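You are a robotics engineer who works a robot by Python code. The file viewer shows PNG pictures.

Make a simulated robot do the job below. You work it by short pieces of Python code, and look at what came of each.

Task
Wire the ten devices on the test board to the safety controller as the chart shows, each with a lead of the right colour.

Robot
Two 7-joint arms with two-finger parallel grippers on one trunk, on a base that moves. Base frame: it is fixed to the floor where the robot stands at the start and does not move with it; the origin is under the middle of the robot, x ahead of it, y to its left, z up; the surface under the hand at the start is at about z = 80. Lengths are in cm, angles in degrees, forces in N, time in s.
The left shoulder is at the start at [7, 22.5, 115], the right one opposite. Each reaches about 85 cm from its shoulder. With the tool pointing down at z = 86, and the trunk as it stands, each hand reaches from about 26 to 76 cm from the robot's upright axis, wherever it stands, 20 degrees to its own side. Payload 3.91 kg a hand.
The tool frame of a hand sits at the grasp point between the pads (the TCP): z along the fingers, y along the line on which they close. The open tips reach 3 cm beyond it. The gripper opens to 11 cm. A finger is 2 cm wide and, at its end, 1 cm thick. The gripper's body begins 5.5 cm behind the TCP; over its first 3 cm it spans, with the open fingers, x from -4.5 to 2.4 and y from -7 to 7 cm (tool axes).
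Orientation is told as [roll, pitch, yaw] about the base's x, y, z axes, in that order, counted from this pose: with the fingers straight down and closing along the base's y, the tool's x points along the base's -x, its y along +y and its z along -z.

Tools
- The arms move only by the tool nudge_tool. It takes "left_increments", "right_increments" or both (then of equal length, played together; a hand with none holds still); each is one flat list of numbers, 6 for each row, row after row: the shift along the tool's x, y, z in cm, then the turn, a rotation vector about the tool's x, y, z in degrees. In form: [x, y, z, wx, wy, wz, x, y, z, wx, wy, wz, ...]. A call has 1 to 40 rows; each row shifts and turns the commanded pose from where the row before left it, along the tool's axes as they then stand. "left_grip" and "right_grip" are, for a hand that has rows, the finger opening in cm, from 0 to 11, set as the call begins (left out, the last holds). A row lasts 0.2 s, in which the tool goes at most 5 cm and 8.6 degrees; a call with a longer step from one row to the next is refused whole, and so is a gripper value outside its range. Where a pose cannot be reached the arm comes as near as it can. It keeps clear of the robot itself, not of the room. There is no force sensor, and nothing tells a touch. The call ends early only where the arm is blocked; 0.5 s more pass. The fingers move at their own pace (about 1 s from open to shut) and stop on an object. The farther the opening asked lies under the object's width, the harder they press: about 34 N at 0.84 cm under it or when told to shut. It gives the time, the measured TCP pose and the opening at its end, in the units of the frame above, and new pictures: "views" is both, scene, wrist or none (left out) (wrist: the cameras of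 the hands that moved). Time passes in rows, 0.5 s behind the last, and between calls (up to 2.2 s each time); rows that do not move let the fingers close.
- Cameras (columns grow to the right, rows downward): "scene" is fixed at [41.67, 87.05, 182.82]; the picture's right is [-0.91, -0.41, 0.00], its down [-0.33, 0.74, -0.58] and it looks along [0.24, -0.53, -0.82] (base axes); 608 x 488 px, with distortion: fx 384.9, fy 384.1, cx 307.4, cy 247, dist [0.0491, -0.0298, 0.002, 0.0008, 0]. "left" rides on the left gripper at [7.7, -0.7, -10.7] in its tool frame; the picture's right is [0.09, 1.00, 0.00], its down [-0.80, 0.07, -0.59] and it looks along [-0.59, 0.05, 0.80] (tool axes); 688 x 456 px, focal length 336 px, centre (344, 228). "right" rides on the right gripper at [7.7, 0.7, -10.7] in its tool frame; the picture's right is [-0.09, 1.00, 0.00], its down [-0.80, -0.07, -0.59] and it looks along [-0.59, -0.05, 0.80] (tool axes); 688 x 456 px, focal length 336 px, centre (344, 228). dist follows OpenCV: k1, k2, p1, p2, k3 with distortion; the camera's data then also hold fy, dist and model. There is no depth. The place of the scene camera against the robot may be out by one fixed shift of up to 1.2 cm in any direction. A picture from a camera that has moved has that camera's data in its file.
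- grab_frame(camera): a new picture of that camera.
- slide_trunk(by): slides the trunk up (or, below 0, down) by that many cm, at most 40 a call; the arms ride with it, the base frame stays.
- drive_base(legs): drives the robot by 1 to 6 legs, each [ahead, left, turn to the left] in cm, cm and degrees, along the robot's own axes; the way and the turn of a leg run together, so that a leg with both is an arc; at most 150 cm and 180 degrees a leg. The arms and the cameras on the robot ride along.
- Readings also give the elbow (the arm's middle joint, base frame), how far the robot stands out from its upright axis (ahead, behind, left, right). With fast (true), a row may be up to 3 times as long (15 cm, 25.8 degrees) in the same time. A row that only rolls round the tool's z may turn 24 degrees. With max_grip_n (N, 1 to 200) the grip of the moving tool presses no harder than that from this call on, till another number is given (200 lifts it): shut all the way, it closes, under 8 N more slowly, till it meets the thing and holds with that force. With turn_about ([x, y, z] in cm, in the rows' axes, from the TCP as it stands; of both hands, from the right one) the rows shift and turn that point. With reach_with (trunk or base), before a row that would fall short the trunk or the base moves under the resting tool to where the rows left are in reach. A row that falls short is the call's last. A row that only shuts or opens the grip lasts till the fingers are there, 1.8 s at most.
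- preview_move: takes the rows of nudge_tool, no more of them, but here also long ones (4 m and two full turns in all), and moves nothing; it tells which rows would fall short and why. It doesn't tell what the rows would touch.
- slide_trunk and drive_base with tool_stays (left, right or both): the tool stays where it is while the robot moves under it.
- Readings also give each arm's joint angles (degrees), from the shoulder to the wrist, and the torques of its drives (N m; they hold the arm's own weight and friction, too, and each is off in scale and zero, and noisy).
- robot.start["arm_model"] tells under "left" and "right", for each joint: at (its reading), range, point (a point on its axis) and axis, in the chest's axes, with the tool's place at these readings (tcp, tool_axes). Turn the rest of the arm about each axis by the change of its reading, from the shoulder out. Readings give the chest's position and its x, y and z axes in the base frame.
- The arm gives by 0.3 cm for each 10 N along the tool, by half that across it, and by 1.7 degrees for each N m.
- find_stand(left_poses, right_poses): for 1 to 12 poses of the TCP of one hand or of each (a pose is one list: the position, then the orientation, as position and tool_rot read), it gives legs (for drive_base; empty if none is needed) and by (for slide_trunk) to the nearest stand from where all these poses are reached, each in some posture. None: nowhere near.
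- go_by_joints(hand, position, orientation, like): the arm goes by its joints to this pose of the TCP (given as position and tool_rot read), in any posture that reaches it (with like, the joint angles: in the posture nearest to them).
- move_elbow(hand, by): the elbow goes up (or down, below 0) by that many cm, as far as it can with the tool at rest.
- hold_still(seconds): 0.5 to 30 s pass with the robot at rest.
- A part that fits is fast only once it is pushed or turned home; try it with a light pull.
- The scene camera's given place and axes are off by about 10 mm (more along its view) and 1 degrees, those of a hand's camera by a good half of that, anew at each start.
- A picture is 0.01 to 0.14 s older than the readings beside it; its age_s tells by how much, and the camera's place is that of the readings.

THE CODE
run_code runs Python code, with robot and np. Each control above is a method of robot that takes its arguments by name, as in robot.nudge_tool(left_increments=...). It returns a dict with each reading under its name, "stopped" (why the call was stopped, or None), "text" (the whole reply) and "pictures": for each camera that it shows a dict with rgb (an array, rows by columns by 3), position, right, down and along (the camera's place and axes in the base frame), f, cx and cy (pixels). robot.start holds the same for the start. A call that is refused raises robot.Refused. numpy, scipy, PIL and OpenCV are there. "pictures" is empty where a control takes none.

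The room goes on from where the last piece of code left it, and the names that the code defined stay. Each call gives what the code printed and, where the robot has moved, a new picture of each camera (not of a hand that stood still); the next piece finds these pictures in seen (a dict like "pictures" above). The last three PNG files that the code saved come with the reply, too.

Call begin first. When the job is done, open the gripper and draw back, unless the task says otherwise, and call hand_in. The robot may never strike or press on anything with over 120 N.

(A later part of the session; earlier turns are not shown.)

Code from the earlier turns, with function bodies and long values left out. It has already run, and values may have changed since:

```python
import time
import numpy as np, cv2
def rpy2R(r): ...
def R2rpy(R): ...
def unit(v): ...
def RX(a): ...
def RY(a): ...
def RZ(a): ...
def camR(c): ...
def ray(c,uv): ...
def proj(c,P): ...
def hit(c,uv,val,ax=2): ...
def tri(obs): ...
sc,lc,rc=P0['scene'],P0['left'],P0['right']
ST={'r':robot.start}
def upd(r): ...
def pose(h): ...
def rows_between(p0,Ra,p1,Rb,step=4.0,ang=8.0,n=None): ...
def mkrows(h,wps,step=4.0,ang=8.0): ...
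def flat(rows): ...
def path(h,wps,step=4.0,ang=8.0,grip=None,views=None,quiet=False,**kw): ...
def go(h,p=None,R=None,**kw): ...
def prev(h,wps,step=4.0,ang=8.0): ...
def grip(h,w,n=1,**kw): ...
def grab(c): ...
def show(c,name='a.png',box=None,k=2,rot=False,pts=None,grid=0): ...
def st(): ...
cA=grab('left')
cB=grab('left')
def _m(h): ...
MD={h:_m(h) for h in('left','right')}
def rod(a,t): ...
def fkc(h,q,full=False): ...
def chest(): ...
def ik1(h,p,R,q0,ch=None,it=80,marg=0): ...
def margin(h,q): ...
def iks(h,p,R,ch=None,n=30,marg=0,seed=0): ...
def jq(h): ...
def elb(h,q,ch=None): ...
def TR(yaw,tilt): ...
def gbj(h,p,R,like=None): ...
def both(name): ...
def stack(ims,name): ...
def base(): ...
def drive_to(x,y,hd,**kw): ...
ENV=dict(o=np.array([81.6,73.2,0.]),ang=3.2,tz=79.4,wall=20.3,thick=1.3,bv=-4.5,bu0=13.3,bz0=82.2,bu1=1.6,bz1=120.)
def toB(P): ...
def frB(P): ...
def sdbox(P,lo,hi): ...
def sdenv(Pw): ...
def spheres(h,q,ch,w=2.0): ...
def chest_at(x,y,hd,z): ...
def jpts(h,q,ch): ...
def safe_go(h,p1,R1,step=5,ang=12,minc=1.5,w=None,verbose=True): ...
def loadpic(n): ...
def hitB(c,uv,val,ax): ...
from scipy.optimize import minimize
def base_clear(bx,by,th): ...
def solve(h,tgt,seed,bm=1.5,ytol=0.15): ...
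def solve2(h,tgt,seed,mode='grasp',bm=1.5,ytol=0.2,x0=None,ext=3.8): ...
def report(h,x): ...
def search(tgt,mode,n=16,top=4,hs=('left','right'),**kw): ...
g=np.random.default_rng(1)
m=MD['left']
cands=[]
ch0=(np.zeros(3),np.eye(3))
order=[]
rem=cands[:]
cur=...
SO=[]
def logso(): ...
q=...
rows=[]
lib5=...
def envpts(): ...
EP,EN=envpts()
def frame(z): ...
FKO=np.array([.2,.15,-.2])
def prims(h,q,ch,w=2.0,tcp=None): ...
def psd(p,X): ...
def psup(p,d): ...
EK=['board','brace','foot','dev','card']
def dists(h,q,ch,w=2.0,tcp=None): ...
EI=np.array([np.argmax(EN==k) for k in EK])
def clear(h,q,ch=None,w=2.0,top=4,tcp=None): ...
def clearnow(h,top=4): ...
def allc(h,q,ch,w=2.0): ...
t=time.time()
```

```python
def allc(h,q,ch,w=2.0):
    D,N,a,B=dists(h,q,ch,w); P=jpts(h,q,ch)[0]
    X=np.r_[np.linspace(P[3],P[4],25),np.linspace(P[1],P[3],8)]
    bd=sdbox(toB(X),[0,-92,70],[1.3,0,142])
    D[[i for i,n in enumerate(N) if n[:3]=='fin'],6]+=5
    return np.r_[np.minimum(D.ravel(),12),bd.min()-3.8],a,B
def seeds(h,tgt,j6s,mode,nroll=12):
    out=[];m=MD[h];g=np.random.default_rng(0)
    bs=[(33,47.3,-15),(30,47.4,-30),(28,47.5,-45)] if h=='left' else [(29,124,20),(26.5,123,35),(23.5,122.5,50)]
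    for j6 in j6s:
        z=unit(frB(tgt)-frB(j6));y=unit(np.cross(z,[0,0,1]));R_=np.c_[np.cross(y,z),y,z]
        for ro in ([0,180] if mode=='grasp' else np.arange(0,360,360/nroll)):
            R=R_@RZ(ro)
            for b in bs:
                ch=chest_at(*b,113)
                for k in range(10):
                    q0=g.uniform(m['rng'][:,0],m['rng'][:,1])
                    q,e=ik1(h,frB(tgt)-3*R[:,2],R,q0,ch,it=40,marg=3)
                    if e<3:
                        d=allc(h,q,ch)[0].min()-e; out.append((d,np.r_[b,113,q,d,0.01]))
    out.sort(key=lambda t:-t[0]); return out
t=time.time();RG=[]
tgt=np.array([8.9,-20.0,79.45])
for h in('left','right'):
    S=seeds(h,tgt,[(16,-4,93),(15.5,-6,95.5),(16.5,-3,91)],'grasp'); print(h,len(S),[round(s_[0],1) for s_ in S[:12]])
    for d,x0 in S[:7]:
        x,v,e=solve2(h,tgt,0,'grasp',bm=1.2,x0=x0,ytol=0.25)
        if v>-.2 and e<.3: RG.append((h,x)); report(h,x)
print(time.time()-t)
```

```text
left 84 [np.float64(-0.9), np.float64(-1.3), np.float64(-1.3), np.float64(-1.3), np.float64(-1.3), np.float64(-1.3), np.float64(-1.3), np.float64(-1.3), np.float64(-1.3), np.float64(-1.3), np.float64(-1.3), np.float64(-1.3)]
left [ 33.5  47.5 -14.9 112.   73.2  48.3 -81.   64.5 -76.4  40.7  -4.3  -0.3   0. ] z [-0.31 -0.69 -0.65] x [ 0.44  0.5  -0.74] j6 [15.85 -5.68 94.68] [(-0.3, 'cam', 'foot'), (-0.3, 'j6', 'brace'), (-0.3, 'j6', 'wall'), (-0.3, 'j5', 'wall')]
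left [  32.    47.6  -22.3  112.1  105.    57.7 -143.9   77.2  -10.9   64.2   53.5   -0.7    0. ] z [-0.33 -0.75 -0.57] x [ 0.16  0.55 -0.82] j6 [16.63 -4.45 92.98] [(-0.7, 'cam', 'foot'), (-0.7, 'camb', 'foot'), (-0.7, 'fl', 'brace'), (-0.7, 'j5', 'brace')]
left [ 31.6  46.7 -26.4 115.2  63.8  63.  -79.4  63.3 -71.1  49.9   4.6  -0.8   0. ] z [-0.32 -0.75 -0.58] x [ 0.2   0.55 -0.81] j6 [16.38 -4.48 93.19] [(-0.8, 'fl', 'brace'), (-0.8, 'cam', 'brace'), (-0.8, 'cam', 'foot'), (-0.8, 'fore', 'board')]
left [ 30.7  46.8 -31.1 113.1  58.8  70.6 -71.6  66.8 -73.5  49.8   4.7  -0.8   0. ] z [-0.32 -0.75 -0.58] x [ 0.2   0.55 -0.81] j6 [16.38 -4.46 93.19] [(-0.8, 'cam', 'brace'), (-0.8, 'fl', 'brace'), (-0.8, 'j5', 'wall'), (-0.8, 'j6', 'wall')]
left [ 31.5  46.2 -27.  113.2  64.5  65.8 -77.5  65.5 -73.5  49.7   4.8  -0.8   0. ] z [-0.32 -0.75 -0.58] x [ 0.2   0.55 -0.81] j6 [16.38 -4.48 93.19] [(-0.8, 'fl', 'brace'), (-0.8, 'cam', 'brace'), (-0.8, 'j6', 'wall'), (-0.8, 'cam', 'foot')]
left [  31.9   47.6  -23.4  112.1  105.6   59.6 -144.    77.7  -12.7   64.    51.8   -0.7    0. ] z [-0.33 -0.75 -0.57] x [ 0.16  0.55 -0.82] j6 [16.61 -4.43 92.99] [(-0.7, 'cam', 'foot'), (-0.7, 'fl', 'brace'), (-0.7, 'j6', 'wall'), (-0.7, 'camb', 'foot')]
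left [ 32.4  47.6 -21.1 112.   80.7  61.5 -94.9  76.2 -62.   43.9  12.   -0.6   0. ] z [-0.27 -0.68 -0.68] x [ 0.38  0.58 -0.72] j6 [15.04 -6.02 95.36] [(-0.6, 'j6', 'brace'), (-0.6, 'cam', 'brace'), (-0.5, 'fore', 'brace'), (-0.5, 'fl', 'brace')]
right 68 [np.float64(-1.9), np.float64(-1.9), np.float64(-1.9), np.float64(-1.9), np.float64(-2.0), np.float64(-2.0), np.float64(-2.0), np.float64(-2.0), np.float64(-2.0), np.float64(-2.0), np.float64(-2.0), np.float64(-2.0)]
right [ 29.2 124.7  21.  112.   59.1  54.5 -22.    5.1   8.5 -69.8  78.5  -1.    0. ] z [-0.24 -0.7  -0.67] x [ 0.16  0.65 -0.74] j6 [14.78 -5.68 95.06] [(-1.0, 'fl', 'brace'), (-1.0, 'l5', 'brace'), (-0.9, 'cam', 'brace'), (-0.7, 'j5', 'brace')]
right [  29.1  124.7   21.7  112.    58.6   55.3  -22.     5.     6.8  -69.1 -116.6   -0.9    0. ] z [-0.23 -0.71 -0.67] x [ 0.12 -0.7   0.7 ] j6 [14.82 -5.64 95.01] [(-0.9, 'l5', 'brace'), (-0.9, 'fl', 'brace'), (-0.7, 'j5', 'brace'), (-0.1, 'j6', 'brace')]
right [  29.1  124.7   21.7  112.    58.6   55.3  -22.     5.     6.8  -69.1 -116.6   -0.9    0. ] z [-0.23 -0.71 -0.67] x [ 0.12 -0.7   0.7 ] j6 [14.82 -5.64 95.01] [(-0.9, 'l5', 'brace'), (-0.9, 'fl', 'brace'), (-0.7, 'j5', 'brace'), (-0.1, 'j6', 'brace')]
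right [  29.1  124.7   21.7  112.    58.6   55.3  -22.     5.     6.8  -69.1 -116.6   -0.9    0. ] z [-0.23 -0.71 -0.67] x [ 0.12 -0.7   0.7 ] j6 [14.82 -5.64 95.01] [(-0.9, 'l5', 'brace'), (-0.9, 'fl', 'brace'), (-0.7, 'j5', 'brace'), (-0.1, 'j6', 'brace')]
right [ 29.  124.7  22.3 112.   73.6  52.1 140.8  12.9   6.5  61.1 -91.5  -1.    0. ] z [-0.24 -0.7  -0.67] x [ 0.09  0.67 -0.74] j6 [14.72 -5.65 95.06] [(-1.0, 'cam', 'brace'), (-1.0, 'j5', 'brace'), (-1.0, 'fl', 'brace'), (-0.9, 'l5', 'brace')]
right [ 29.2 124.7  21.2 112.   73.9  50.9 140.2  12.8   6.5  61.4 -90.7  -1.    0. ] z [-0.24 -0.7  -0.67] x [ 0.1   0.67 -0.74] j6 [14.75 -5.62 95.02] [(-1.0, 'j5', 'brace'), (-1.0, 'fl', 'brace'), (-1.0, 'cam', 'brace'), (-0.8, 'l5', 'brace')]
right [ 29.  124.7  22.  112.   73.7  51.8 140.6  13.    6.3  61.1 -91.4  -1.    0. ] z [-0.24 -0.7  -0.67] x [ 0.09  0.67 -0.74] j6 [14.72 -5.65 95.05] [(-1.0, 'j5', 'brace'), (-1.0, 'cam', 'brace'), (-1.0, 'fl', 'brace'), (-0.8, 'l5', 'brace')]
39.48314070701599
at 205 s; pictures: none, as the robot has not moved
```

```python
def run(h,tgt,mode,j6s,n=6,x12=0.01,back=0,**kw):
    tgt=np.array(tgt,float); t2=tgt+unit(np.array(j6s[0])-tgt)*back
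    S=seeds(h,t2,j6s,mode,nroll=8); out=[]; used=[]
    for d,x0 in S:
        if any(np.abs(x0[4:11]-u).max()<35 for u in used): continue
        used.append(x0[4:11].copy())
        if mode=='finger':
            B=jpts(h,x0[4:11],chest_at(*x0[:4]))[3]; x0[12]=-np.sign(B[2,1]-0.5*B[0,1]*-1)*0.4
        x,v,e=solve2(h,tgt,0,mode,bm=1.2,x0=x0,**kw)
        if v>-.2 and e<.3: out.append((h,x))
        if len(used)>=n: break
    out.sort(key=lambda t:-t[1][11]); print('==',h,mode,tgt)
    for h,x in out[:3]: report(h,x)
    return out
t=time.time()
F1=run('left',[7.5,-19.5,79.45],'finger',[(16,-4,94),(15.5,-5,96)],n=10)
P1=run('left',[7.5,-19.5,79.45],'plug',[(15.5,-4,99),(15.5,-2,96)],n=10,back=3.8)
G1=run('left',[15,-15,79.45],'grasp',[(15.5,-4,98),(15.5,-2,97)],n=8,ytol=.12)
G2=run('left',[17.5,-9,79.45],'grasp',[(16,3,98),(16,8,93)],n=8,ytol=.12)
print(time.time()-t)
```

```text
== left finger [  7.5  -19.5   79.45]
left [  33.8   47.5  -12.8  113.2   95.8   43.7 -144.    69.2   27.3   60.1 -124.2    0.2    1. ] z [-0.2  -0.87 -0.45] x [-0.54 -0.29  0.79] j6 [17.01 -3.7  92.82] [(0.2, 'j6', 'wall'), (0.2, 'body', 'wall'), (0.2, 'fl', 'brace'), (0.2, 'j5', 'brace')]
left [ 32.9  47.5 -18.  112.4  57.4  53.3 -54.9  70.2 -73.4  22.6  14.1   0.1  -1. ] z [-0.08 -0.72 -0.69] x [ 0.23  0.66 -0.71] j6 [15.44 -6.17 96.22] [(0.1, 'cam', 'brace'), (0.1, 'j6', 'brace'), (0.1, 'j6', 'wall'), (0.2, 'fore', 'board')]
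left [ 32.4  47.  -18.3 113.5  67.3  56.1 -75.7  68.4 -64.6  47.9 150.1  -0.1   1. ] z [-0.23 -0.83 -0.51] x [-0.81 -0.12  0.57] j6 [15.63 -5.17 95.26] [(-0.1, 'j6', 'brace'), (-0.1, 'j6', 'wall'), (0.0, 'fore', 'board'), (0.1, 'fl', 'brace')]
== left plug [  7.5  -19.5   79.45]
left [  33.2   47.5  -16.4  112.    73.8   54.4  -76.9   71.8  -75.5   36.9 -128.3    0.2   -0.5] z [-0.25 -0.69 -0.68] x [ 0.37 -0.72  0.59] j6 [15.29 -5.51 98.28] [(0.2, 'j6', 'wall'), (0.2, 'j6', 'brace'), (0.2, 'fl', 'brace'), (0.3, 'fore', 'board')]
left [  33.    47.6  -17.4  112.    85.1   58.1  -95.3   76.   -64.4   42.7 -108.     0.1   -0.4] z [-0.23 -0.67 -0.71] x [ 0.57 -0.68  0.46] j6 [15.33 -5.16 98.48] [(0.1, 'j6', 'brace'), (0.1, 'fl', 'brace'), (0.1, 'j6', 'wall'), (0.1, 'cam', 'wall')]
left [ 32.4  47.6 -21.3 112.  -63.  130.3  13.1  78.7  21.1  64.6 109.4   0.1   0.4] z [-0.32 -0.73 -0.61] x [-0.35  0.69 -0.64] j6 [17.14 -3.86 96.45] [(0.1, 'fl', 'brace'), (0.1, 'cam', 'brace'), (0.1, 'j6', 'wall'), (0.1, 'fore', 'board')]
== left grasp [ 15.   -15.    79.45]
left [ 30.9  47.7 -29.8 112.   43.3  72.3 -39.9  78.6 -76.8  11.4  34.4   0.3   0. ] z [ 0.02 -0.49 -0.87] x [-0.07  0.87 -0.49] j6 [15.   -5.07 99.29] [(0.3, 'j6', 'brace'), (0.3, 'body', 'brace'), (0.3, 'body', 'wall'), (0.3, 'fore', 'board')]
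left [  31.4   47.5  -26.7  112.3   89.3   73.6 -101.7   81.5  -58.1   26.4   44.9    0.2    0. ] z [ 0.01 -0.52 -0.86] x [-0.09  0.85 -0.51] j6 [15.23 -4.45 98.95] [(0.2, 'j6', 'brace'), (0.2, 'body', 'brace'), (0.2, 'body', 'wall'), (0.2, 'j6', 'wall')]
left [  32.5   47.4  -15.8  113.8   61.7   50.4  -56.3   67.8  -79.8    4.4 -157.7    0.1    0. ] z [ 0.01 -0.47 -0.88] x [-0.08 -0.88  0.47] j6 [14.91 -5.47 99.46] [(0.1, 'body', 'brace'), (0.1, 'box', 'brace'), (0.1, 'j6', 'brace'), (0.2, 'fore', 'board')]
== left grasp [17.5  -9.   79.45]
left [ 26.4  46.5 -44.3 112.7 133.5  80.1 143.6  55.9  67.3  43.1 -70.6  -0.6   0. ] z [ 0.19 -0.79 -0.58] x [ 0.03 -0.58  0.81] j6 [13.97  8.17 93.09] [(-0.6, 'body', 'wall'), (-0.6, 'fin2', 'brace'), (-0.6, 'fin2', 'foot'), (0.2, 'body', 'brace')]
left [  31.7   46.1  -13.5  112.    92.3   64.5 -123.9   70.9  -12.4   49.1 -123.5   -0.6    0. ] z [ 0.19 -0.79 -0.58] x [ 0.03 -0.58  0.81] j6 [13.98  8.04 93.09] [(-0.6, 'body', 'wall'), (-0.6, 'fin2', 'brace'), (-0.6, 'fin2', 'foot'), (0.2, 'body', 'brace')]
left [  26.3   46.2  -44.2  112.7  -48.6   73.5   40.6   58.5  -59.3   48.  -164.7   -0.6    0. ] z [ 0.19 -0.79 -0.58] x [ 0.03 -0.58  0.81] j6 [13.97  8.18 93.09] [(-0.6, 'fin2', 'brace'), (-0.6, 'fin2', 'foot'), (-0.6, 'body', 'wall'), (0.2, 'body', 'brace')]
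129.04136085510254
at 205 s; pictures: none, as the robot has not moved
```

```python
t=time.time()
F2=run('right',[7.8,-19.6,79.45],'finger',[(15.5,-4,95),(15.5,-2,92)],n=12)
P2=run('right',[7.8,-19.6,79.45],'plug',[(15.5,-4,99),(15.5,-2,96)],n=12,back=3.8)
G3=run('right',[14,-16,79.45],'grasp',[(15.5,-4,98),(15.5,-2,97)],n=8,ytol=.12)
print(time.time()-t)
```

```text
== right finger [  7.8  -19.6   79.45]
right [ 29.1 124.7  21.7 112.   73.8  49.9 143.1  13.4  -5.3  51.1 -83.8   0.   -1. ] z [-0.07 -0.79 -0.61] x [ 0.37  0.55 -0.75] j6 [15.28 -5.07 95.32] [(0.0, 'fl', 'brace'), (0.0, 'j5', 'brace'), (0.2, 'l5', 'brace'), (0.3, 'cam', 'wall')]
right [ 29.5 124.7  19.3 112.   72.7  47.6 144.   10.8  -7.9  52.9 -83.9   0.   -1. ] z [-0.08 -0.79 -0.6 ] x [ 0.4   0.53 -0.75] j6 [15.33 -5.02 95.25] [(0.0, 'fl', 'brace'), (0.0, 'j5', 'brace'), (0.0, 'cam', 'wall'), (0.2, 'l5', 'brace')]
right [ 29.1 124.7  21.4 112.   68.9  51.  143.    7.2  -3.8  54.6 100.3  -0.    1. ] z [-0.08 -0.8  -0.59] x [-0.38 -0.52  0.77] j6 [15.56 -4.71 94.83] [(-0.0, 'j5', 'brace'), (-0.0, 'fl', 'brace'), (0.3, 'l5', 'brace'), (0.5, 'body', 'wall')]
== right plug [  7.8  -19.6   79.45]
right [  28.7  124.6   24.3  112.    61.6   57.1  -11.9    5.    23.4  -70.2 -169.     0.3   -0.4] z [-0.21 -0.64 -0.73] x [ 0.59 -0.68  0.43] j6 [15.23 -5.76 99.12] [(0.3, 'fl', 'brace'), (0.3, 'j5', 'brace'), (0.3, 'j6', 'wall'), (0.4, 'j6', 'brace')]
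right [ 29.3 124.7  20.2 112.   82.7  47.5 144.   18.9  -8.1  60.4  26.4   0.3  -0.5] z [-0.21 -0.68 -0.71] x [ 0.62 -0.65  0.43] j6 [15.59 -5.37 98.35] [(0.3, 'j5', 'brace'), (0.3, 'fl', 'brace'), (0.4, 'j6', 'wall'), (0.5, 'cam', 'wall')]
right [ 29.2 124.7  21.1 112.   82.8  48.5 144.   19.1  -7.6  60.1  25.6   0.3  -0.5] z [-0.21 -0.67 -0.71] x [ 0.64 -0.64  0.42] j6 [15.58 -5.37 98.37] [(0.3, 'fl', 'brace'), (0.3, 'j5', 'brace'), (0.3, 'cam', 'wall'), (0.4, 'j6', 'wall')]
== right grasp [ 14.   -16.    79.45]
right [ 28.  124.5  28.2 114.2  54.4  61.1   5.2   5.    8.4 -62.8  46.6   0.4   0. ] z [-0.03 -0.53 -0.85] x [-0.17  0.84 -0.52] j6 [15.28 -5.31 98.73] [(0.4, 'body', 'wall'), (0.4, 'j6', 'wall'), (0.4, 'j6', 'brace'), (0.4, 'j5', 'brace')]
right [  29.   124.7   22.1  112.    88.1   49.6  144.    24.2    7.    52.1 -110.6    0.3    0. ] z [-0.05 -0.57 -0.82] x [-0.09  0.82 -0.56] j6 [15.73 -4.54 98.23] [(0.3, 'fl', 'brace'), (0.3, 'j5', 'brace'), (0.3, 'body', 'wall'), (0.3, 'body', 'brace')]
right [ 29.3 124.7  20.7 112.   61.5  50.1   3.1   8.8  31.7 -63.2  26.4   0.2   0. ] z [-0.04 -0.57 -0.82] x [-0.16  0.82 -0.56] j6 [15.45 -4.54 98.25] [(0.1, 'j6', 'brace'), (0.2, 'j6', 'wall'), (0.2, 'fl', 'brace'), (0.3, 'body', 'wall')]
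119.69891929626465
at 205 s; pictures: none, as the robot has not moved
```

```python
S=iks('left',[-25,80,125],TR(10,60),n=40,marg=5)
q=min(S,key=lambda q:np.abs(q-np.array([-40,120,25,110,-30,-30,130])).sum()); print(np.round(q))
gbj('left',[-25,80,125],TR(10,60),like=q)
drive_to(-8,30,0)
print(pose('left')[0],pose('right')[0])
al=sc['along'];rt=sc['right'];dn=sc['down']
ctr=sc['position']+al*36
for nm,y in (('a',al),('b',-al)):
    z=-rt; R=np.c_[np.cross(y,z),y,z]; p=ctr+z*9-R[:,0]*2
    S=iks('left',p,R,n=30,marg=4); print(nm,p,[ (np.round(q),elb('left',q)) for q in S[:3]])
```

```text
Traceback (most recent call last):
  File "code45", line 2, in <module>
    q=min(S,key=lambda q:np.abs(q-np.array([-40,120,25,110,-30,-30,130])).sum()); print(np.round(q))
ValueError: min() iterable argument is empty
at 205 s; pictures: none, as the robot has not moved
```

```python
gbj('left',[-18,80,120],TR(15,45),like=[-22,127,15,120,-50,-12,160])
drive_to(-8,30,0)
print(pose('left')[0],pose('right')[0])
al=sc['along'];rt=sc['right'];dn=sc['down']
ctr=sc['position']+al*40
for nm,y in (('a',al),('b',-al)):
    z=-rt; R=np.c_[np.cross(y,z),y,z]; p=ctr+z*9-R[:,0]*2
    S=iks('left',p,R,n=40,marg=4); print(nm,p,[ (np.round(q),elb('left',q)) for q in S[:3]])
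```

```text
left gbj [-18.    80.03 120.02] [0.3, -44.9, 14.6] [-30.9 117.6  15.4 124.4 -40.1 -30.5 148.7] elbow [-54.08, 93.68, 153.1]
base [-7.68 29.65 -0.8 ]
[ 44.27  64.26 119.92] [ 22.46 -16.23 115.7 ]
a [ 58.71  71.11 149.05] [(array([ 114.,   72., -103.,  103.,  -21.,  -53., -129.]), array([  9.82,  79.73, 146.33])), (array([ 38.,  23.,   2., 103.,  16., -56., 129.]), array([ 18.17,  63.27, 121.74])), (array([ 38.,  28.,  -1., 104.,  13., -57., 137.]), array([ 17.36,  65.62, 122.46]))]
b [ 60.05  68.14 151.36] [(array([102.,  67., -85., 100., -27., -57.,  49.]), array([ 12.92,  78.5 , 145.3 ])), (array([ 65.,  61., -42., 101., -15., -61.,  21.]), array([ 14.57,  77.25, 136.97])), (array([ 45.,  35., -13., 101.,  14., -61., -33.]), array([ 18.5 ,  68.61, 126.2 ]))]
at 213 s; pictures: scene, right, left
```

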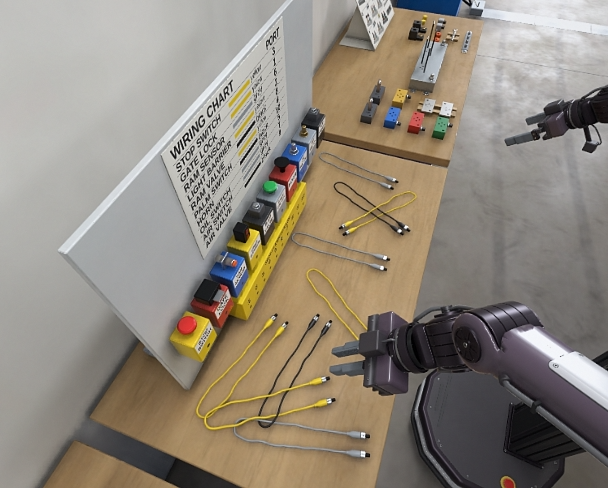

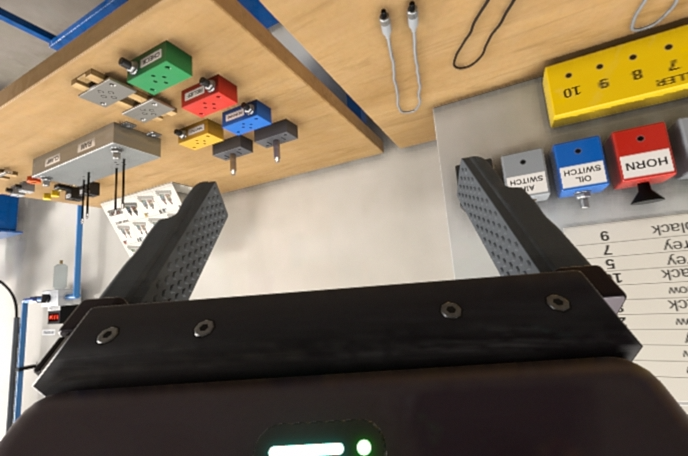

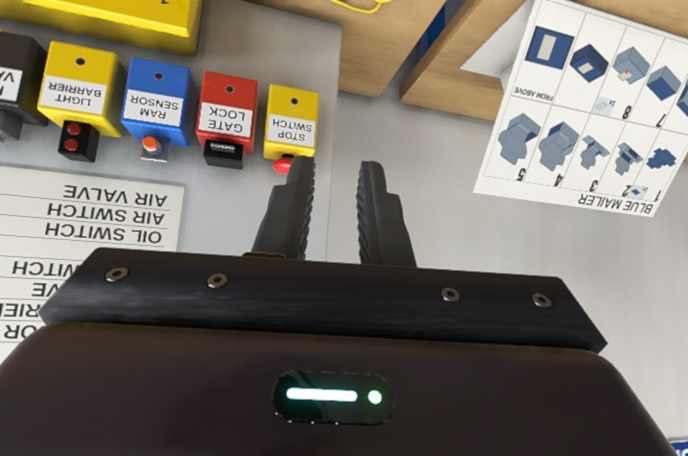

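```python
y=-al;z=-rt;R=np.c_[np.cross(y,z),y,z];p=ctr+z*9-R[:,0]*2
print(prev('left',[(p,R)]))
r=go('left',p,R)
def overlay(c,h,name,plane='xz',k=5):
    a,B=pose(h);pts=[]
    for i in range(-6,13,2):
        for j in range(-24,5,2):
            pts.append(a+B@(np.array([i,0,j]) if plane=='xz' else np.array([0,i-2,j])))
    uv=proj(c,pts);box=(uv[:,0].min()-5,uv[:,1].min()-5,uv[:,0].max()+5,uv[:,1].max()+5)
    show(c,name,box=box,k=k,pts=uv)
s2=grab('scene');overlay(s2,'left','a.png')
r=go('left',p,R@RZ(90));s3=grab('scene');overlay(s3,'left','b.png','yz')
```

```text
every row is in reach
left at [ 59.93  68.23 151.54] [90.0, -35.3, -65.7] err [-0.12  0.09  0.18] 0.1 w 2.03
left at [ 60.18  68.05 151.19] [89.6, 54.4, -66.3] err [ 0.13 -0.09 -0.17] 0.4 w 2.03
at 218 s; pictures: scene, left, a.png, b.png
```

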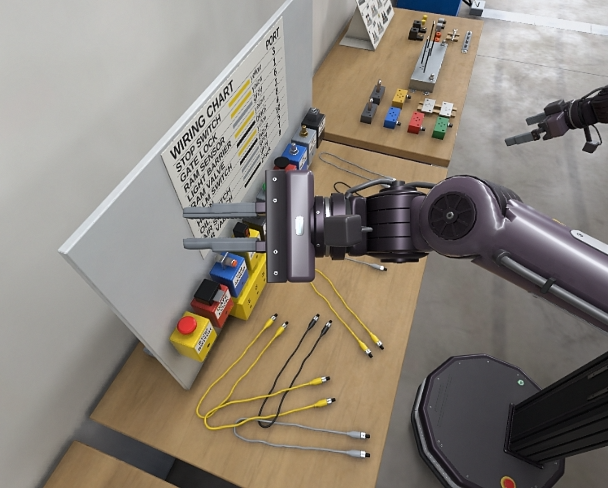

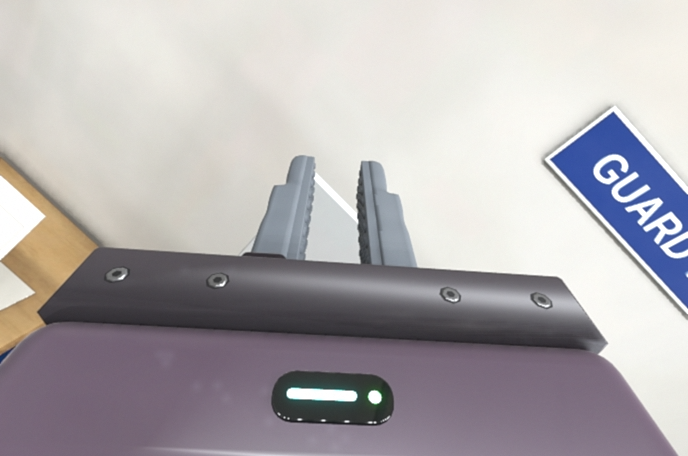

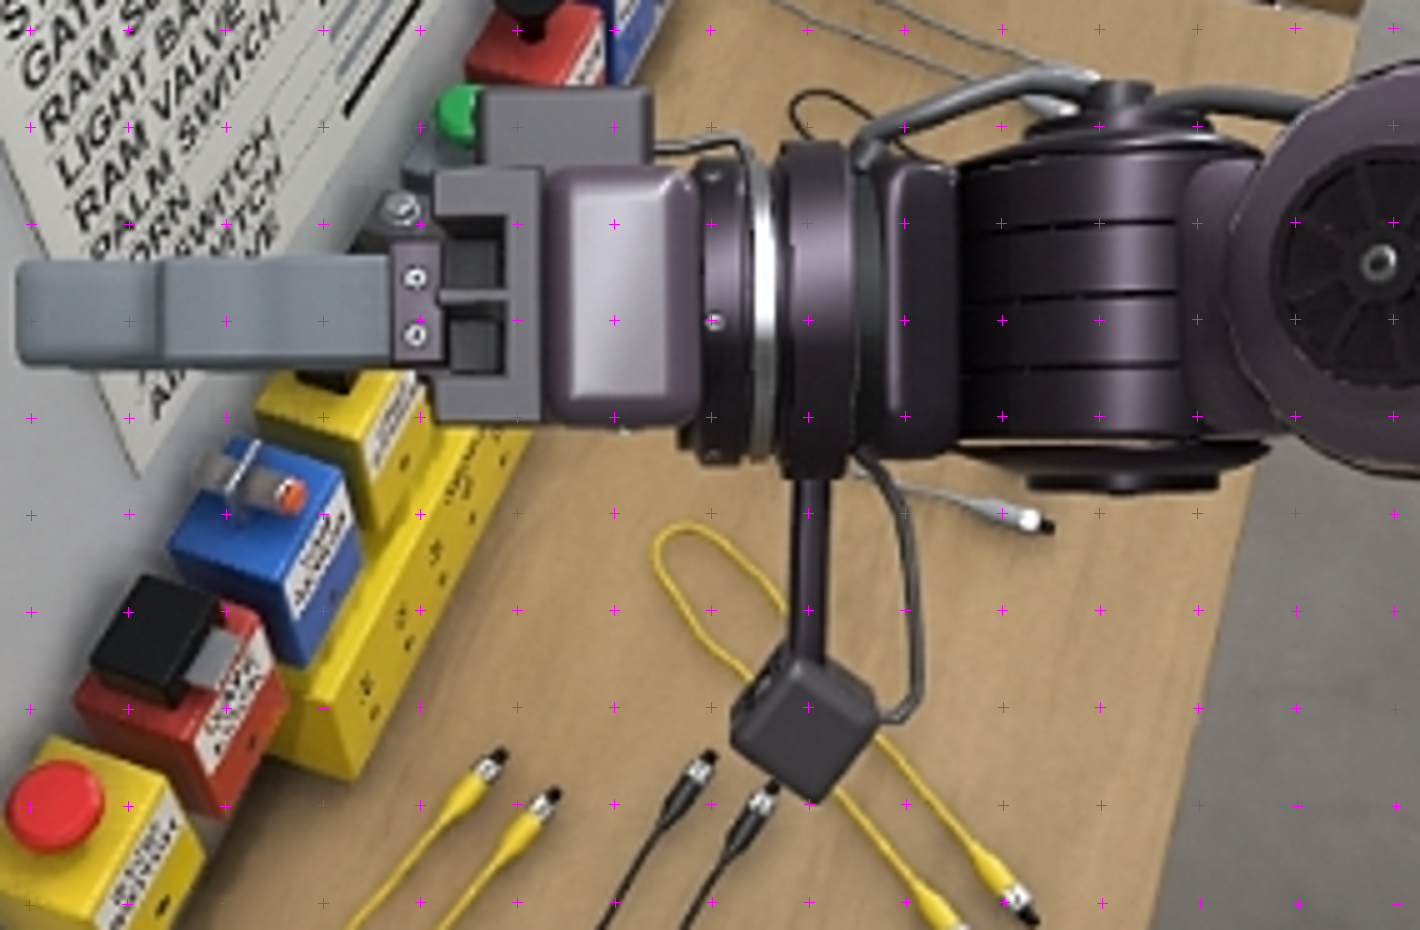

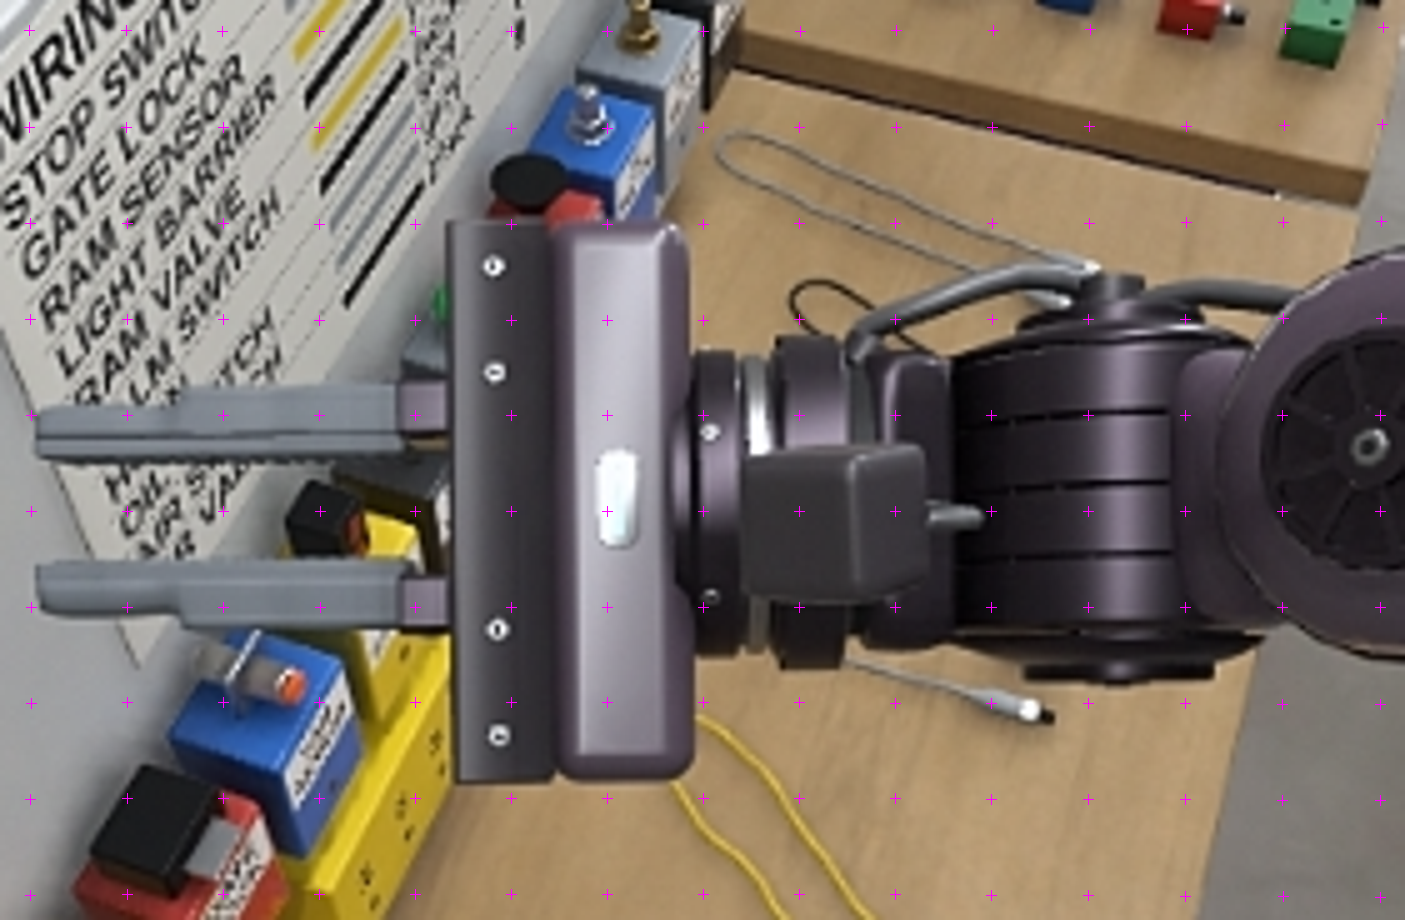

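```python
def gprims(a,B,w,s=1,wrist=True):
    L=[('fl','cyl',a-B[:,2]*13.7,B[:,2],3.4,2.8),('body','box',a-B[:,2]*8.2,B,np.array([2.4,5.6,2.7])),('box','box',a+B@[-3.4,0,-8.2],B,np.array([1.1,2.0,1.8])),
       ('cam','box',a+B@[8.5,-.75*s,-13.2],B@RY(-36),np.array([1.25,1.3,1.25])),('camb','box',a+B@[5.3,-.45*s,-13.35],B,np.array([2.2,.9,.4]))]
    for t in(-1,1):
        L.append(('fin','box',a+B@[0,t*(w/2+.5),1.5],B,np.array([1,.5,1.5]))); L.append(('fin2','box',a+B@[0,t*(w/2+.72),-2.7],B,np.array([1.1,.72,2.8])))
    if wrist: L.append(('j6','cap',a-B[:,2]*18.9,a-B[:,2]*19,4.3))
    return L
def prims(h,q,ch,w=2.0,tcp=None):
    P,A,a,B=jpts(h,q,ch); off=ch[1]@FKO if tcp is None else tcp-a; P=P+off;a=a+off; s=1 if h=='left' else -1
    L=[('upper','cap',P[1],P[3],4.7),('elbow','cyl',P[3],A[3],5.0,5.5),('fore','cap',P[3],P[4],3.9),('j5','cyl',P[4],A[4],3.8,4.25),('l5','cap',P[4],P[5],3.2),('j6','cyl',P[5],A[5],3.7,4.1)]
    return L+gprims(a,B,w,s,False),a,B
def gd(a,B,w):
    L=gprims(a,B,w);u=RZ(ENV['ang'])[:,0];wl=ENV['o']@u+ENV['wall'];D=[]
    for p in L:
        d=psd(p,EP)
        D.append(np.r_[np.minimum.reduceat(d,EI),wl-psup(p,u),-psup(p,np.array([0,0,-1.]))-ENV['tz']+(8 if p[0]=='fin' else 2 if p[0]=='fin2' else 0)])
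    return np.array(D),[p[0] for p in L]
def gclear(a,B,w,top=5):
    D,N=gd(a,B,w);K=EK+['wall','table']
    return [(round(float(D.flat[i]),2),N[i//7],K[i%7]) for i in np.argsort(D.ravel())[:top]]
def gpose(x,tgt,mode,ext=4.0):
    B=TR(x[0],x[1])@RZ(x[2]); sx=-np.tanh(B[2,0]*8)
    if mode=='grasp': w=1.6;k=np.array([sx*.9,0,3]);ex=[(.15-B[2,1])*20,(.15+B[2,1])*20]
    elif mode=='finger': w=abs(x[3])*11;k=np.array([sx*.9,np.sign(x[3])*(w/2+.8),3]);ex=[-B[2,1]*x[3]*20]
    else: w=1.5;dd=np.array([np.sin(x[3]*1.5),0,np.cos(x[3]*1.5)]);k=np.array([0,0,2.2])+dd*(ext+.8);ex=[(-.4-(B@dd)[2])*20]
    return frB(tgt)-B@k,B,w,ex
def gsolve(tgt,mode,x0,**kw):
    s=np.array([3,3,3,.08,1]);c={}
    def ev(x):
        k=x.tobytes()
        if k not in c:
            a,B,w,ex=gpose(x*s,tgt,mode,**kw);D,_=gd(a,B,w);c[k]=np.r_[np.minimum(D.ravel(),8)-x[4],ex]
        return c[k]
    r=minimize(lambda x:-x[4],np.r_[x0,-2]/s,method='SLSQP',bounds=[(-45,-20),(5,28),(-200,200),(-12.5,12.5),(-9,9)],constraints=[dict(type='ineq',fun=ev)],options=dict(maxiter=50,eps=1e-4))
    return r.x*s,ev(r.x).min()
def gsearch(tgt,mode,top=6,**kw):
    out=[]
    for ro in range(0,360,30):
        for ti,ya in((68,-87),(52,-80),(50,-105)):
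            B=TR(ya,ti)@RZ(ro)
            x,v=gsolve(tgt,mode,[ya,ti,ro,(-np.sign(B[2,1]+1e-3)*.6 if mode=='finger' else 0.)],**kw)
            if v>-.1 and not any(np.abs(x[:3]-o[:3]).max()<6 for o in out): out.append(x)
    out.sort(key=lambda x:-x[4]);print('==',mode,tgt)
    for x in out[:top]:
        a,B,w,_=gpose(x,tgt,mode,**kw);print(np.round(x,2),'x',B[:,0],'j6',toB(a-19*B[:,2])[0],gclear(a,B,w))
    return out
t=time.time()
A1=gsearch([7,-19.3,79.45],'finger');A2=gsearch([7,-19.3,79.45],'plug');A3=gsearch([8.5,-19.5,79.45],'grasp');A4=gsearch([9,-11,79.45],'grasp');print(time.time()-t)
```

```text
== finger [7, -19.3, 79.45]
[-86.8   15.   544.93   0.64   4.17] x [-0.03 -0.97  0.26] j6 [ 11.25 -14.81 101.02] [(4.17, 'body', 'wall'), (4.17, 'body', 'board'), (4.17, 'j6', 'brace'), (4.78, 'fin2', 'table'), (4.89, 'fin2', 'board')]
[-86.8   15.   213.65   0.88   3.97] x [-0.51 -0.83  0.22] j6 [ 11.24 -17.31 101.69] [(3.97, 'body', 'wall'), (3.97, 'body', 'board'), (3.97, 'cam', 'board'), (4.1, 'fin2', 'board'), (4.11, 'fin2', 'wall')]
[-86.8   15.    32.77  -0.87   3.95] x [ 0.5   0.84 -0.22] j6 [ 11.24 -17.22 101.67] [(3.95, 'body', 'wall'), (3.95, 'cam', 'wall'), (3.95, 'body', 'board'), (4.12, 'fin2', 'wall'), (4.13, 'fin2', 'board')]
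[-135.     23.91  163.74    0.      3.01] x [-0.42 -0.82  0.39] j6 [ 13.89 -14.5   99.82] [(3.01, 'body', 'board'), (3.01, 'j6', 'wall'), (3.98, 'body', 'wall'), (4.37, 'fin2', 'table'), (4.53, 'fin2', 'table')]
[-110.64   18.19   63.17   -0.99    2.23] x [ 0.99  0.09 -0.14] j6 [  9.49 -19.   102.19] [(2.23, 'box', 'board'), (2.23, 'cam', 'wall'), (3.76, 'body', 'board'), (3.89, 'fl', 'board'), (3.96, 'j6', 'board')]
[-121.61   41.38   90.31   -0.82    0.97] x [ 0.85 -0.53  0.  ] j6 [ 13.04 -10.61  99.45] [(0.97, 'cam', 'wall'), (0.97, 'fin', 'board'), (0.97, 'j6', 'brace'), (1.3, 'fin2', 'board'), (2.35, 'body', 'board')]
== plug [7, -19.3, 79.45]
[-127.34   18.91 -600.     -0.72    3.47] x [ 0.4  -0.9   0.16] j6 [ 13.43 -17.43 102.33] [(3.47, 'body', 'board'), (3.47, 'cam', 'wall'), (3.47, 'j6', 'wall'), (3.53, 'body', 'wall'), (4.98, 'fl', 'wall')]
[-134.71   19.62  134.01   -0.11    3.44] x [ 0.05 -0.97  0.23] j6 [ 13.46 -14.26 104.07] [(3.44, 'body', 'board'), (3.44, 'j6', 'wall'), (4.33, 'body', 'wall'), (4.97, 'j6', 'brace'), (4.98, 'fin', 'board')]
[-135.     28.9   394.9     0.65    1.65] x [ 0.91  0.1  -0.4 ] j6 [ 11.98 -11.8  101.95] [(1.72, 'cam', 'wall'), (1.74, 'box', 'board'), (1.8, 'j6', 'brace'), (1.8, 'fin', 'board'), (2.09, 'fin', 'board')]
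[-84.04  52.19  91.69   0.02   0.41] x [1.   0.09 0.02] j6 [ 5.87  1.21 95.38] [(0.41, 'body', 'foot'), (0.41, 'box', 'board'), (0.41, 'fl', 'brace'), (0.41, 'j6', 'board'), (0.99, 'body', 'brace')]
[-83.17  51.67 100.92  -0.01   0.32] x [0.99 0.   0.15] j6 [ 5.81  1.05 95.59] [(0.32, 'box', 'board'), (0.32, 'fl', 'brace'), (0.32, 'j6', 'board'), (0.32, 'body', 'foot'), (0.48, 'camb', 'brace')]
[-93.43  53.17 266.02  -0.36   0.23] x [-1.    0.02  0.06] j6 [ 6.89  1.02 94.76] [(0.23, 'box', 'brace'), (0.23, 'body', 'foot'), (0.23, 'camb', 'board'), (0.31, 'fl', 'brace'), (0.34, 'cam', 'dev')]
== grasp [8.5, -19.5, 79.45]
[-128.26   22.43  186.18    0.      3.46] x [-0.65 -0.65  0.38] j6 [ 13.44 -13.76 100.13] [(3.46, 'body', 'board'), (3.46, 'cam', 'board'), (3.46, 'j6', 'wall'), (3.9, 'j6', 'brace'), (3.91, 'body', 'brace')]
[-135.     19.95  179.37    0.      3.42] x [-0.66 -0.67  0.34] j6 [ 13.48 -15.06 100.43] [(3.42, 'body', 'board'), (3.42, 'j6', 'wall'), (3.42, 'cam', 'board'), (4.34, 'body', 'wall'), (4.63, 'body', 'brace')]
[-123.74   24.23  168.08    0.      3.31] x [-0.32 -0.86  0.4 ] j6 [ 13.59 -13.03  99.87] [(3.31, 'body', 'board'), (3.31, 'j6', 'wall'), (3.31, 'j6', 'brace'), (3.7, 'body', 'wall'), (4.37, 'fl', 'brace')]
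[-122.73   24.16 -561.5     0.      3.3 ] x [-0.15 -0.91  0.38] j6 [ 13.6  -13.02  99.86] [(3.3, 'j6', 'brace'), (3.3, 'body', 'board'), (3.3, 'j6', 'wall'), (3.74, 'body', 'wall'), (4.28, 'fin2', 'table')]
[-122.73   24.16  158.5     0.      3.3 ] x [-0.15 -0.91  0.38] j6 [ 13.6  -13.02  99.86] [(3.3, 'body', 'board'), (3.3, 'j6', 'wall'), (3.3, 'j6', 'brace'), (3.74, 'body', 'wall'), (4.28, 'fin2', 'table')]
[-135.     19.1   346.9     0.      3.23] x [ 0.49  0.81 -0.32] j6 [ 13.39 -15.4  100.52] [(3.23, 'cam', 'brace'), (3.23, 'cam', 'wall'), (3.23, 'body', 'board'), (3.51, 'j6', 'wall'), (3.97, 'body', 'wall')]
== grasp [9, -11, 79.45]
[-70.01  52.68 183.6    0.    -0.34] x [ 0.15 -0.59  0.79] j6 [ 4.05  5.21 93.5 ] [(-0.34, 'body', 'brace'), (-0.34, 'body', 'board'), (-0.34, 'fin2', 'foot'), (-0.34, 'cam', 'brace'), (-0.02, 'fin2', 'foot')]
[-77.68  55.77  -0.24   0.    -0.38] x [-0.12  0.55 -0.83] j6 [ 6.2   6.46 92.57] [(-0.38, 'fin2', 'foot'), (-0.33, 'fin2', 'foot'), (-0.29, 'body', 'brace'), (0.26, 'body', 'board'), (0.41, 'box', 'brace')]
[-69.49  47.76 348.31   0.    -0.41] x [-0.42  0.55 -0.72] j6 [ 4.5   4.04 94.89] [(-0.41, 'body', 'board'), (-0.41, 'body', 'brace'), (-0.41, 'fin2', 'foot'), (-0.02, 'box', 'brace'), (0.67, 'fin2', 'foot')]
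[-98.83  66.99 186.64   0.    -0.5 ] x [-0.17 -0.37  0.91] j6 [13.05  8.49 88.87] [(-0.5, 'fin2', 'foot'), (-0.5, 'body', 'brace'), (-0.5, 'fin2', 'foot'), (-0.08, 'body', 'foot'), (-0.05, 'fin2', 'brace')]
[-89.96  62.91 178.02   0.    -0.52] x [ 0.03 -0.46  0.89] j6 [10.09  8.15 90.27] [(-0.52, 'fin2', 'foot'), (-0.52, 'fin2', 'foot'), (-0.26, 'body', 'brace'), (0.54, 'fin2', 'brace'), (0.82, 'body', 'foot')]
[-90.02  61.37 358.     0.    -0.52] x [-0.03  0.48 -0.88] j6 [10.09  7.85 90.78] [(-0.52, 'fin2', 'foot'), (-0.52, 'fin2', 'foot'), (-0.34, 'body', 'brace'), (-0.33, 'box', 'brace'), (-0.27, 'cam', 'table')]
42.778684854507446
at 218 s; pictures: none, as the robot has not moved
```

```python
r=path('left',[([55,55,125],TR(10,55)),([50,42,112],TR(3,35))],grip=11)
print(jq('left'))
upd(robot.slide_trunk(by=-15))
drive_to(8,15,3)
print(pose('left')[0],pose('right')[0],clearnow('left'))
for i,uv in enumerate([(648,720),(1323,762)]): pass
P1w=tri([(cA,(687.5-648/2,455.5-720/2)),(cB,(687.5-180/2,455.5-677/2))]);P10w=tri([(cA,(687.5-1323/2,455.5-762/2)),(cB,(687.5-836/2,455.5-719/2))])
D3w=tri([(cA,(687.5-648/2,455.5-491/2)),(cB,(687.5-154/2,455.5-454/2))]);D7w=tri([(cA,(687.5-1238/2,455.5-528/2)),(cB,(687.5-729/2,455.5-491/2))])
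print(P1w,P10w,D3w,D7w,sep='\n')
```

```text
left at [ 51.66  45.96 115.94] [0.5, -41.2, 4.5] err [1.66 3.96 3.94] 6.5 w 11.0
[-66.8 146.2  50.2 105.8 -48.  -28.2 162. ]
base [ 7.89 14.98  2.7 ]
[ 66.79  35.2  100.86] [ 41.57 -28.97 100.64] [(15.8, 'fin', 'board'), (17.5, 'fin2', 'board'), (18.2, 'fin', 'dev'), (18.9, 'fin2', 'dev')]
(array([76.83, 47.75, 83.64]), [0.07756493186615246, 0.07756493186613087])
(array([79.3 ,  6.34, 83.59]), [0.014767459081978261, 0.014767459081988968])
(array([76.71, 48.51, 97.86]), [0.06673038319428852, 0.06673038319431071])
(array([78.88, 14.16, 97.83]), [0.040135931160884195, 0.04013593116088594])
at 229 s; pictures: scene, right, left
```

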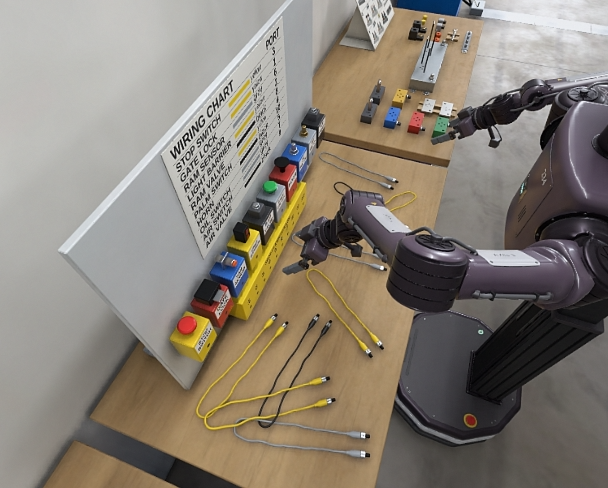

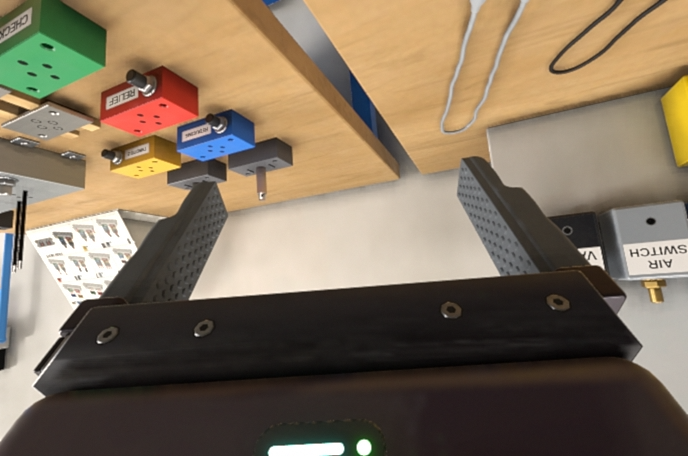

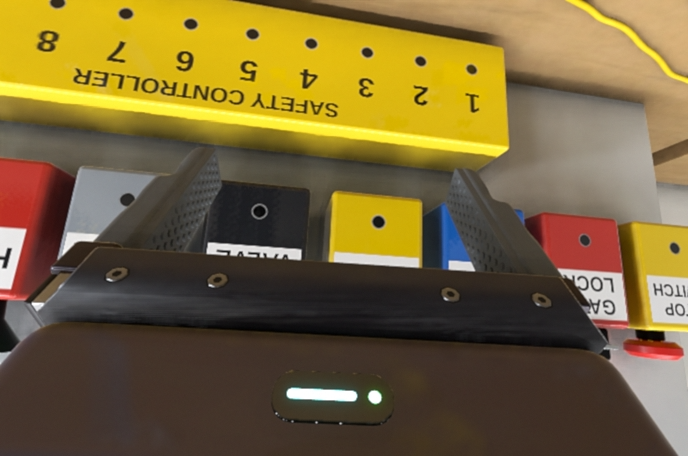

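```python
lib6 = r'''
def spheres(h,q,ch,w=2.0):
    P,A,a,B=jpts(h,q,ch); a=a+ch[1]@FKO; P=P+ch[1]@FKO; S=[]; sg=1 if h=='left' else -1
    for t in np.linspace(0,1,6): S.append((P[1]+(P[3]-P[1])*t,5.2 if t<1 else 7,'upper'))
    for t in np.linspace(0,1,11): S.append((P[3]+(P[4]-P[3])*t,4.0,'fore'))
    S+=[(P[4],5.3,'j5'),(P[5],5.2,'j6')]
    T=[((0,0,-13),3.5,'fl'),((0,0,-15.5),3.5,'fl'),((-3,0,-7.6),1.9,'box'),((-3,0,-9),1.9,'box'),((8.5,-.75*sg,-13.2),1.9,'cam'),((5.5,0,-13.4),1.,'camb')]
    for y in(-4,-2,0,2,4):
        for z in(-7.2,-9.4): T.append(((0,y,z),2.7,'body'))
    for s in(-1,1):
        for z in(-5,-3,-1,1,2.2): T.append(((0,s*(w/2+.6),z),1.05,'fin'))
    for p,r,n in T: S.append((a+B@np.array(p),r,n))
    return np.array([s[0] for s in S]),np.array([s[1] for s in S]),[s[2] for s in S],a,B
def fclear(h,q,ch=None,w=2.0,top=3,skipfin=False):
    C,r,N,a,B=spheres(h,q,ch if ch is not None else chest(),w);D=sdenv(C);L={}
    for k,d in D.items():
        d=d-r
        for i in range(len(d)):
            if not(skipfin and N[i]=='fin'): L[(N[i],k)]=min(L.get((N[i],k),99),d[i])
    return [(round(float(v),1),)+k for k,v in sorted(L.items(),key=lambda t:t[1])[:top]]
def okprev(h,wps,**kw):
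    t=prev(h,wps,**kw); return 'every row is in reach' in t,t
def snap(h):
    r=robot.grab_frame(camera=h); c=r['pictures'][h]
    if h+'_position' in r: ST['r']={**ST['r'],**{k:v for k,v in r.items() if k not in('pictures','text','stopped')}}
    c['tcp'],c['B']=pose(h); c['hand']=h; c['w']=ST['r'][h+'_width']; c['q']=jq(h); c['base']=base(); return c
'''
open('lib6.py','w').write(lib6); exec(lib6)
S=iks('right',[38,-32,122],TR(-25,60),n=40,marg=1); print([np.round(q) for q in S[:3]])
r=robot.grab_frame(camera='left'); print(r.keys())
for p,R in [([40,-30,112],TR(-20,60)),([42,-28,110],TR(-10,50))]: print(okprev('right',[(p,R)]))
```

```text
[]
dict_keys(['stopped', 'text', 'taken', 'pictures'])
(False, 'right hand would fall short: row 1, 2, 3 (row 1: joint 2, 4 at its end (1 is at the shoulder); short by 2.7 cm and 4.0 degrees; the last pose is in reach with the trunk moved by 10.0 cm; with reach_with the robot looks for a place from which the rows are in reach)')
(False, 'right hand would fall short: row 1, 2, 3 (row 1: joint 2, 4 at its end (1 is at the shoulder); short by 1.0 cm and 1.0 degrees; the last pose is in reach with the trunk moved by 5.0 cm; with reach_with the robot looks for a place from which the rows are in reach)')
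at 229 s; pictures: scene
```

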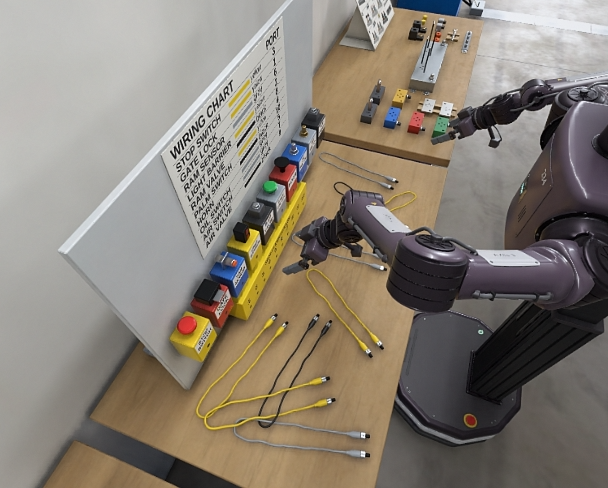

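```python
c,C=chest(); p=c+C@[24,-68,0];R=C@TR(-65,75)
S=iks('right',p,R,n=40,marg=4); print([(np.round(q),elb('right',q)) for q in S[:4]])
print(p,okprev('right',[(p,R)]))
```

```text
[(array([  95.,    3.,   67.,  130.,   68.,  -50., -144.]), array([ 46.23,  -9.53, 130.5 ])), (array([ 32.,  22.,  82., 130., -67., -83.,  35.]), array([ 31.46, -19.68, 104.37])), (array([-53.,  43., 101., 129., -71., -52., 111.]), array([  1.04, -30.23, 115.19])), (array([ 19.,  22.,  58., 131.,  48., -82., -51.]), array([ 26.99, -19.7 , 102.01]))]
[ 35.98 -51.73 127.24] (False, 'right hand would fall short: row 2, 5 (row 2: joint 2, 4 at its end (1 is at the shoulder); short by 2.9 cm and 5.0 degrees; another posture of the arm reaches the last pose; with reach_with the robot looks for a place from which the rows are in reach)')
at 229 s; pictures: scene
```

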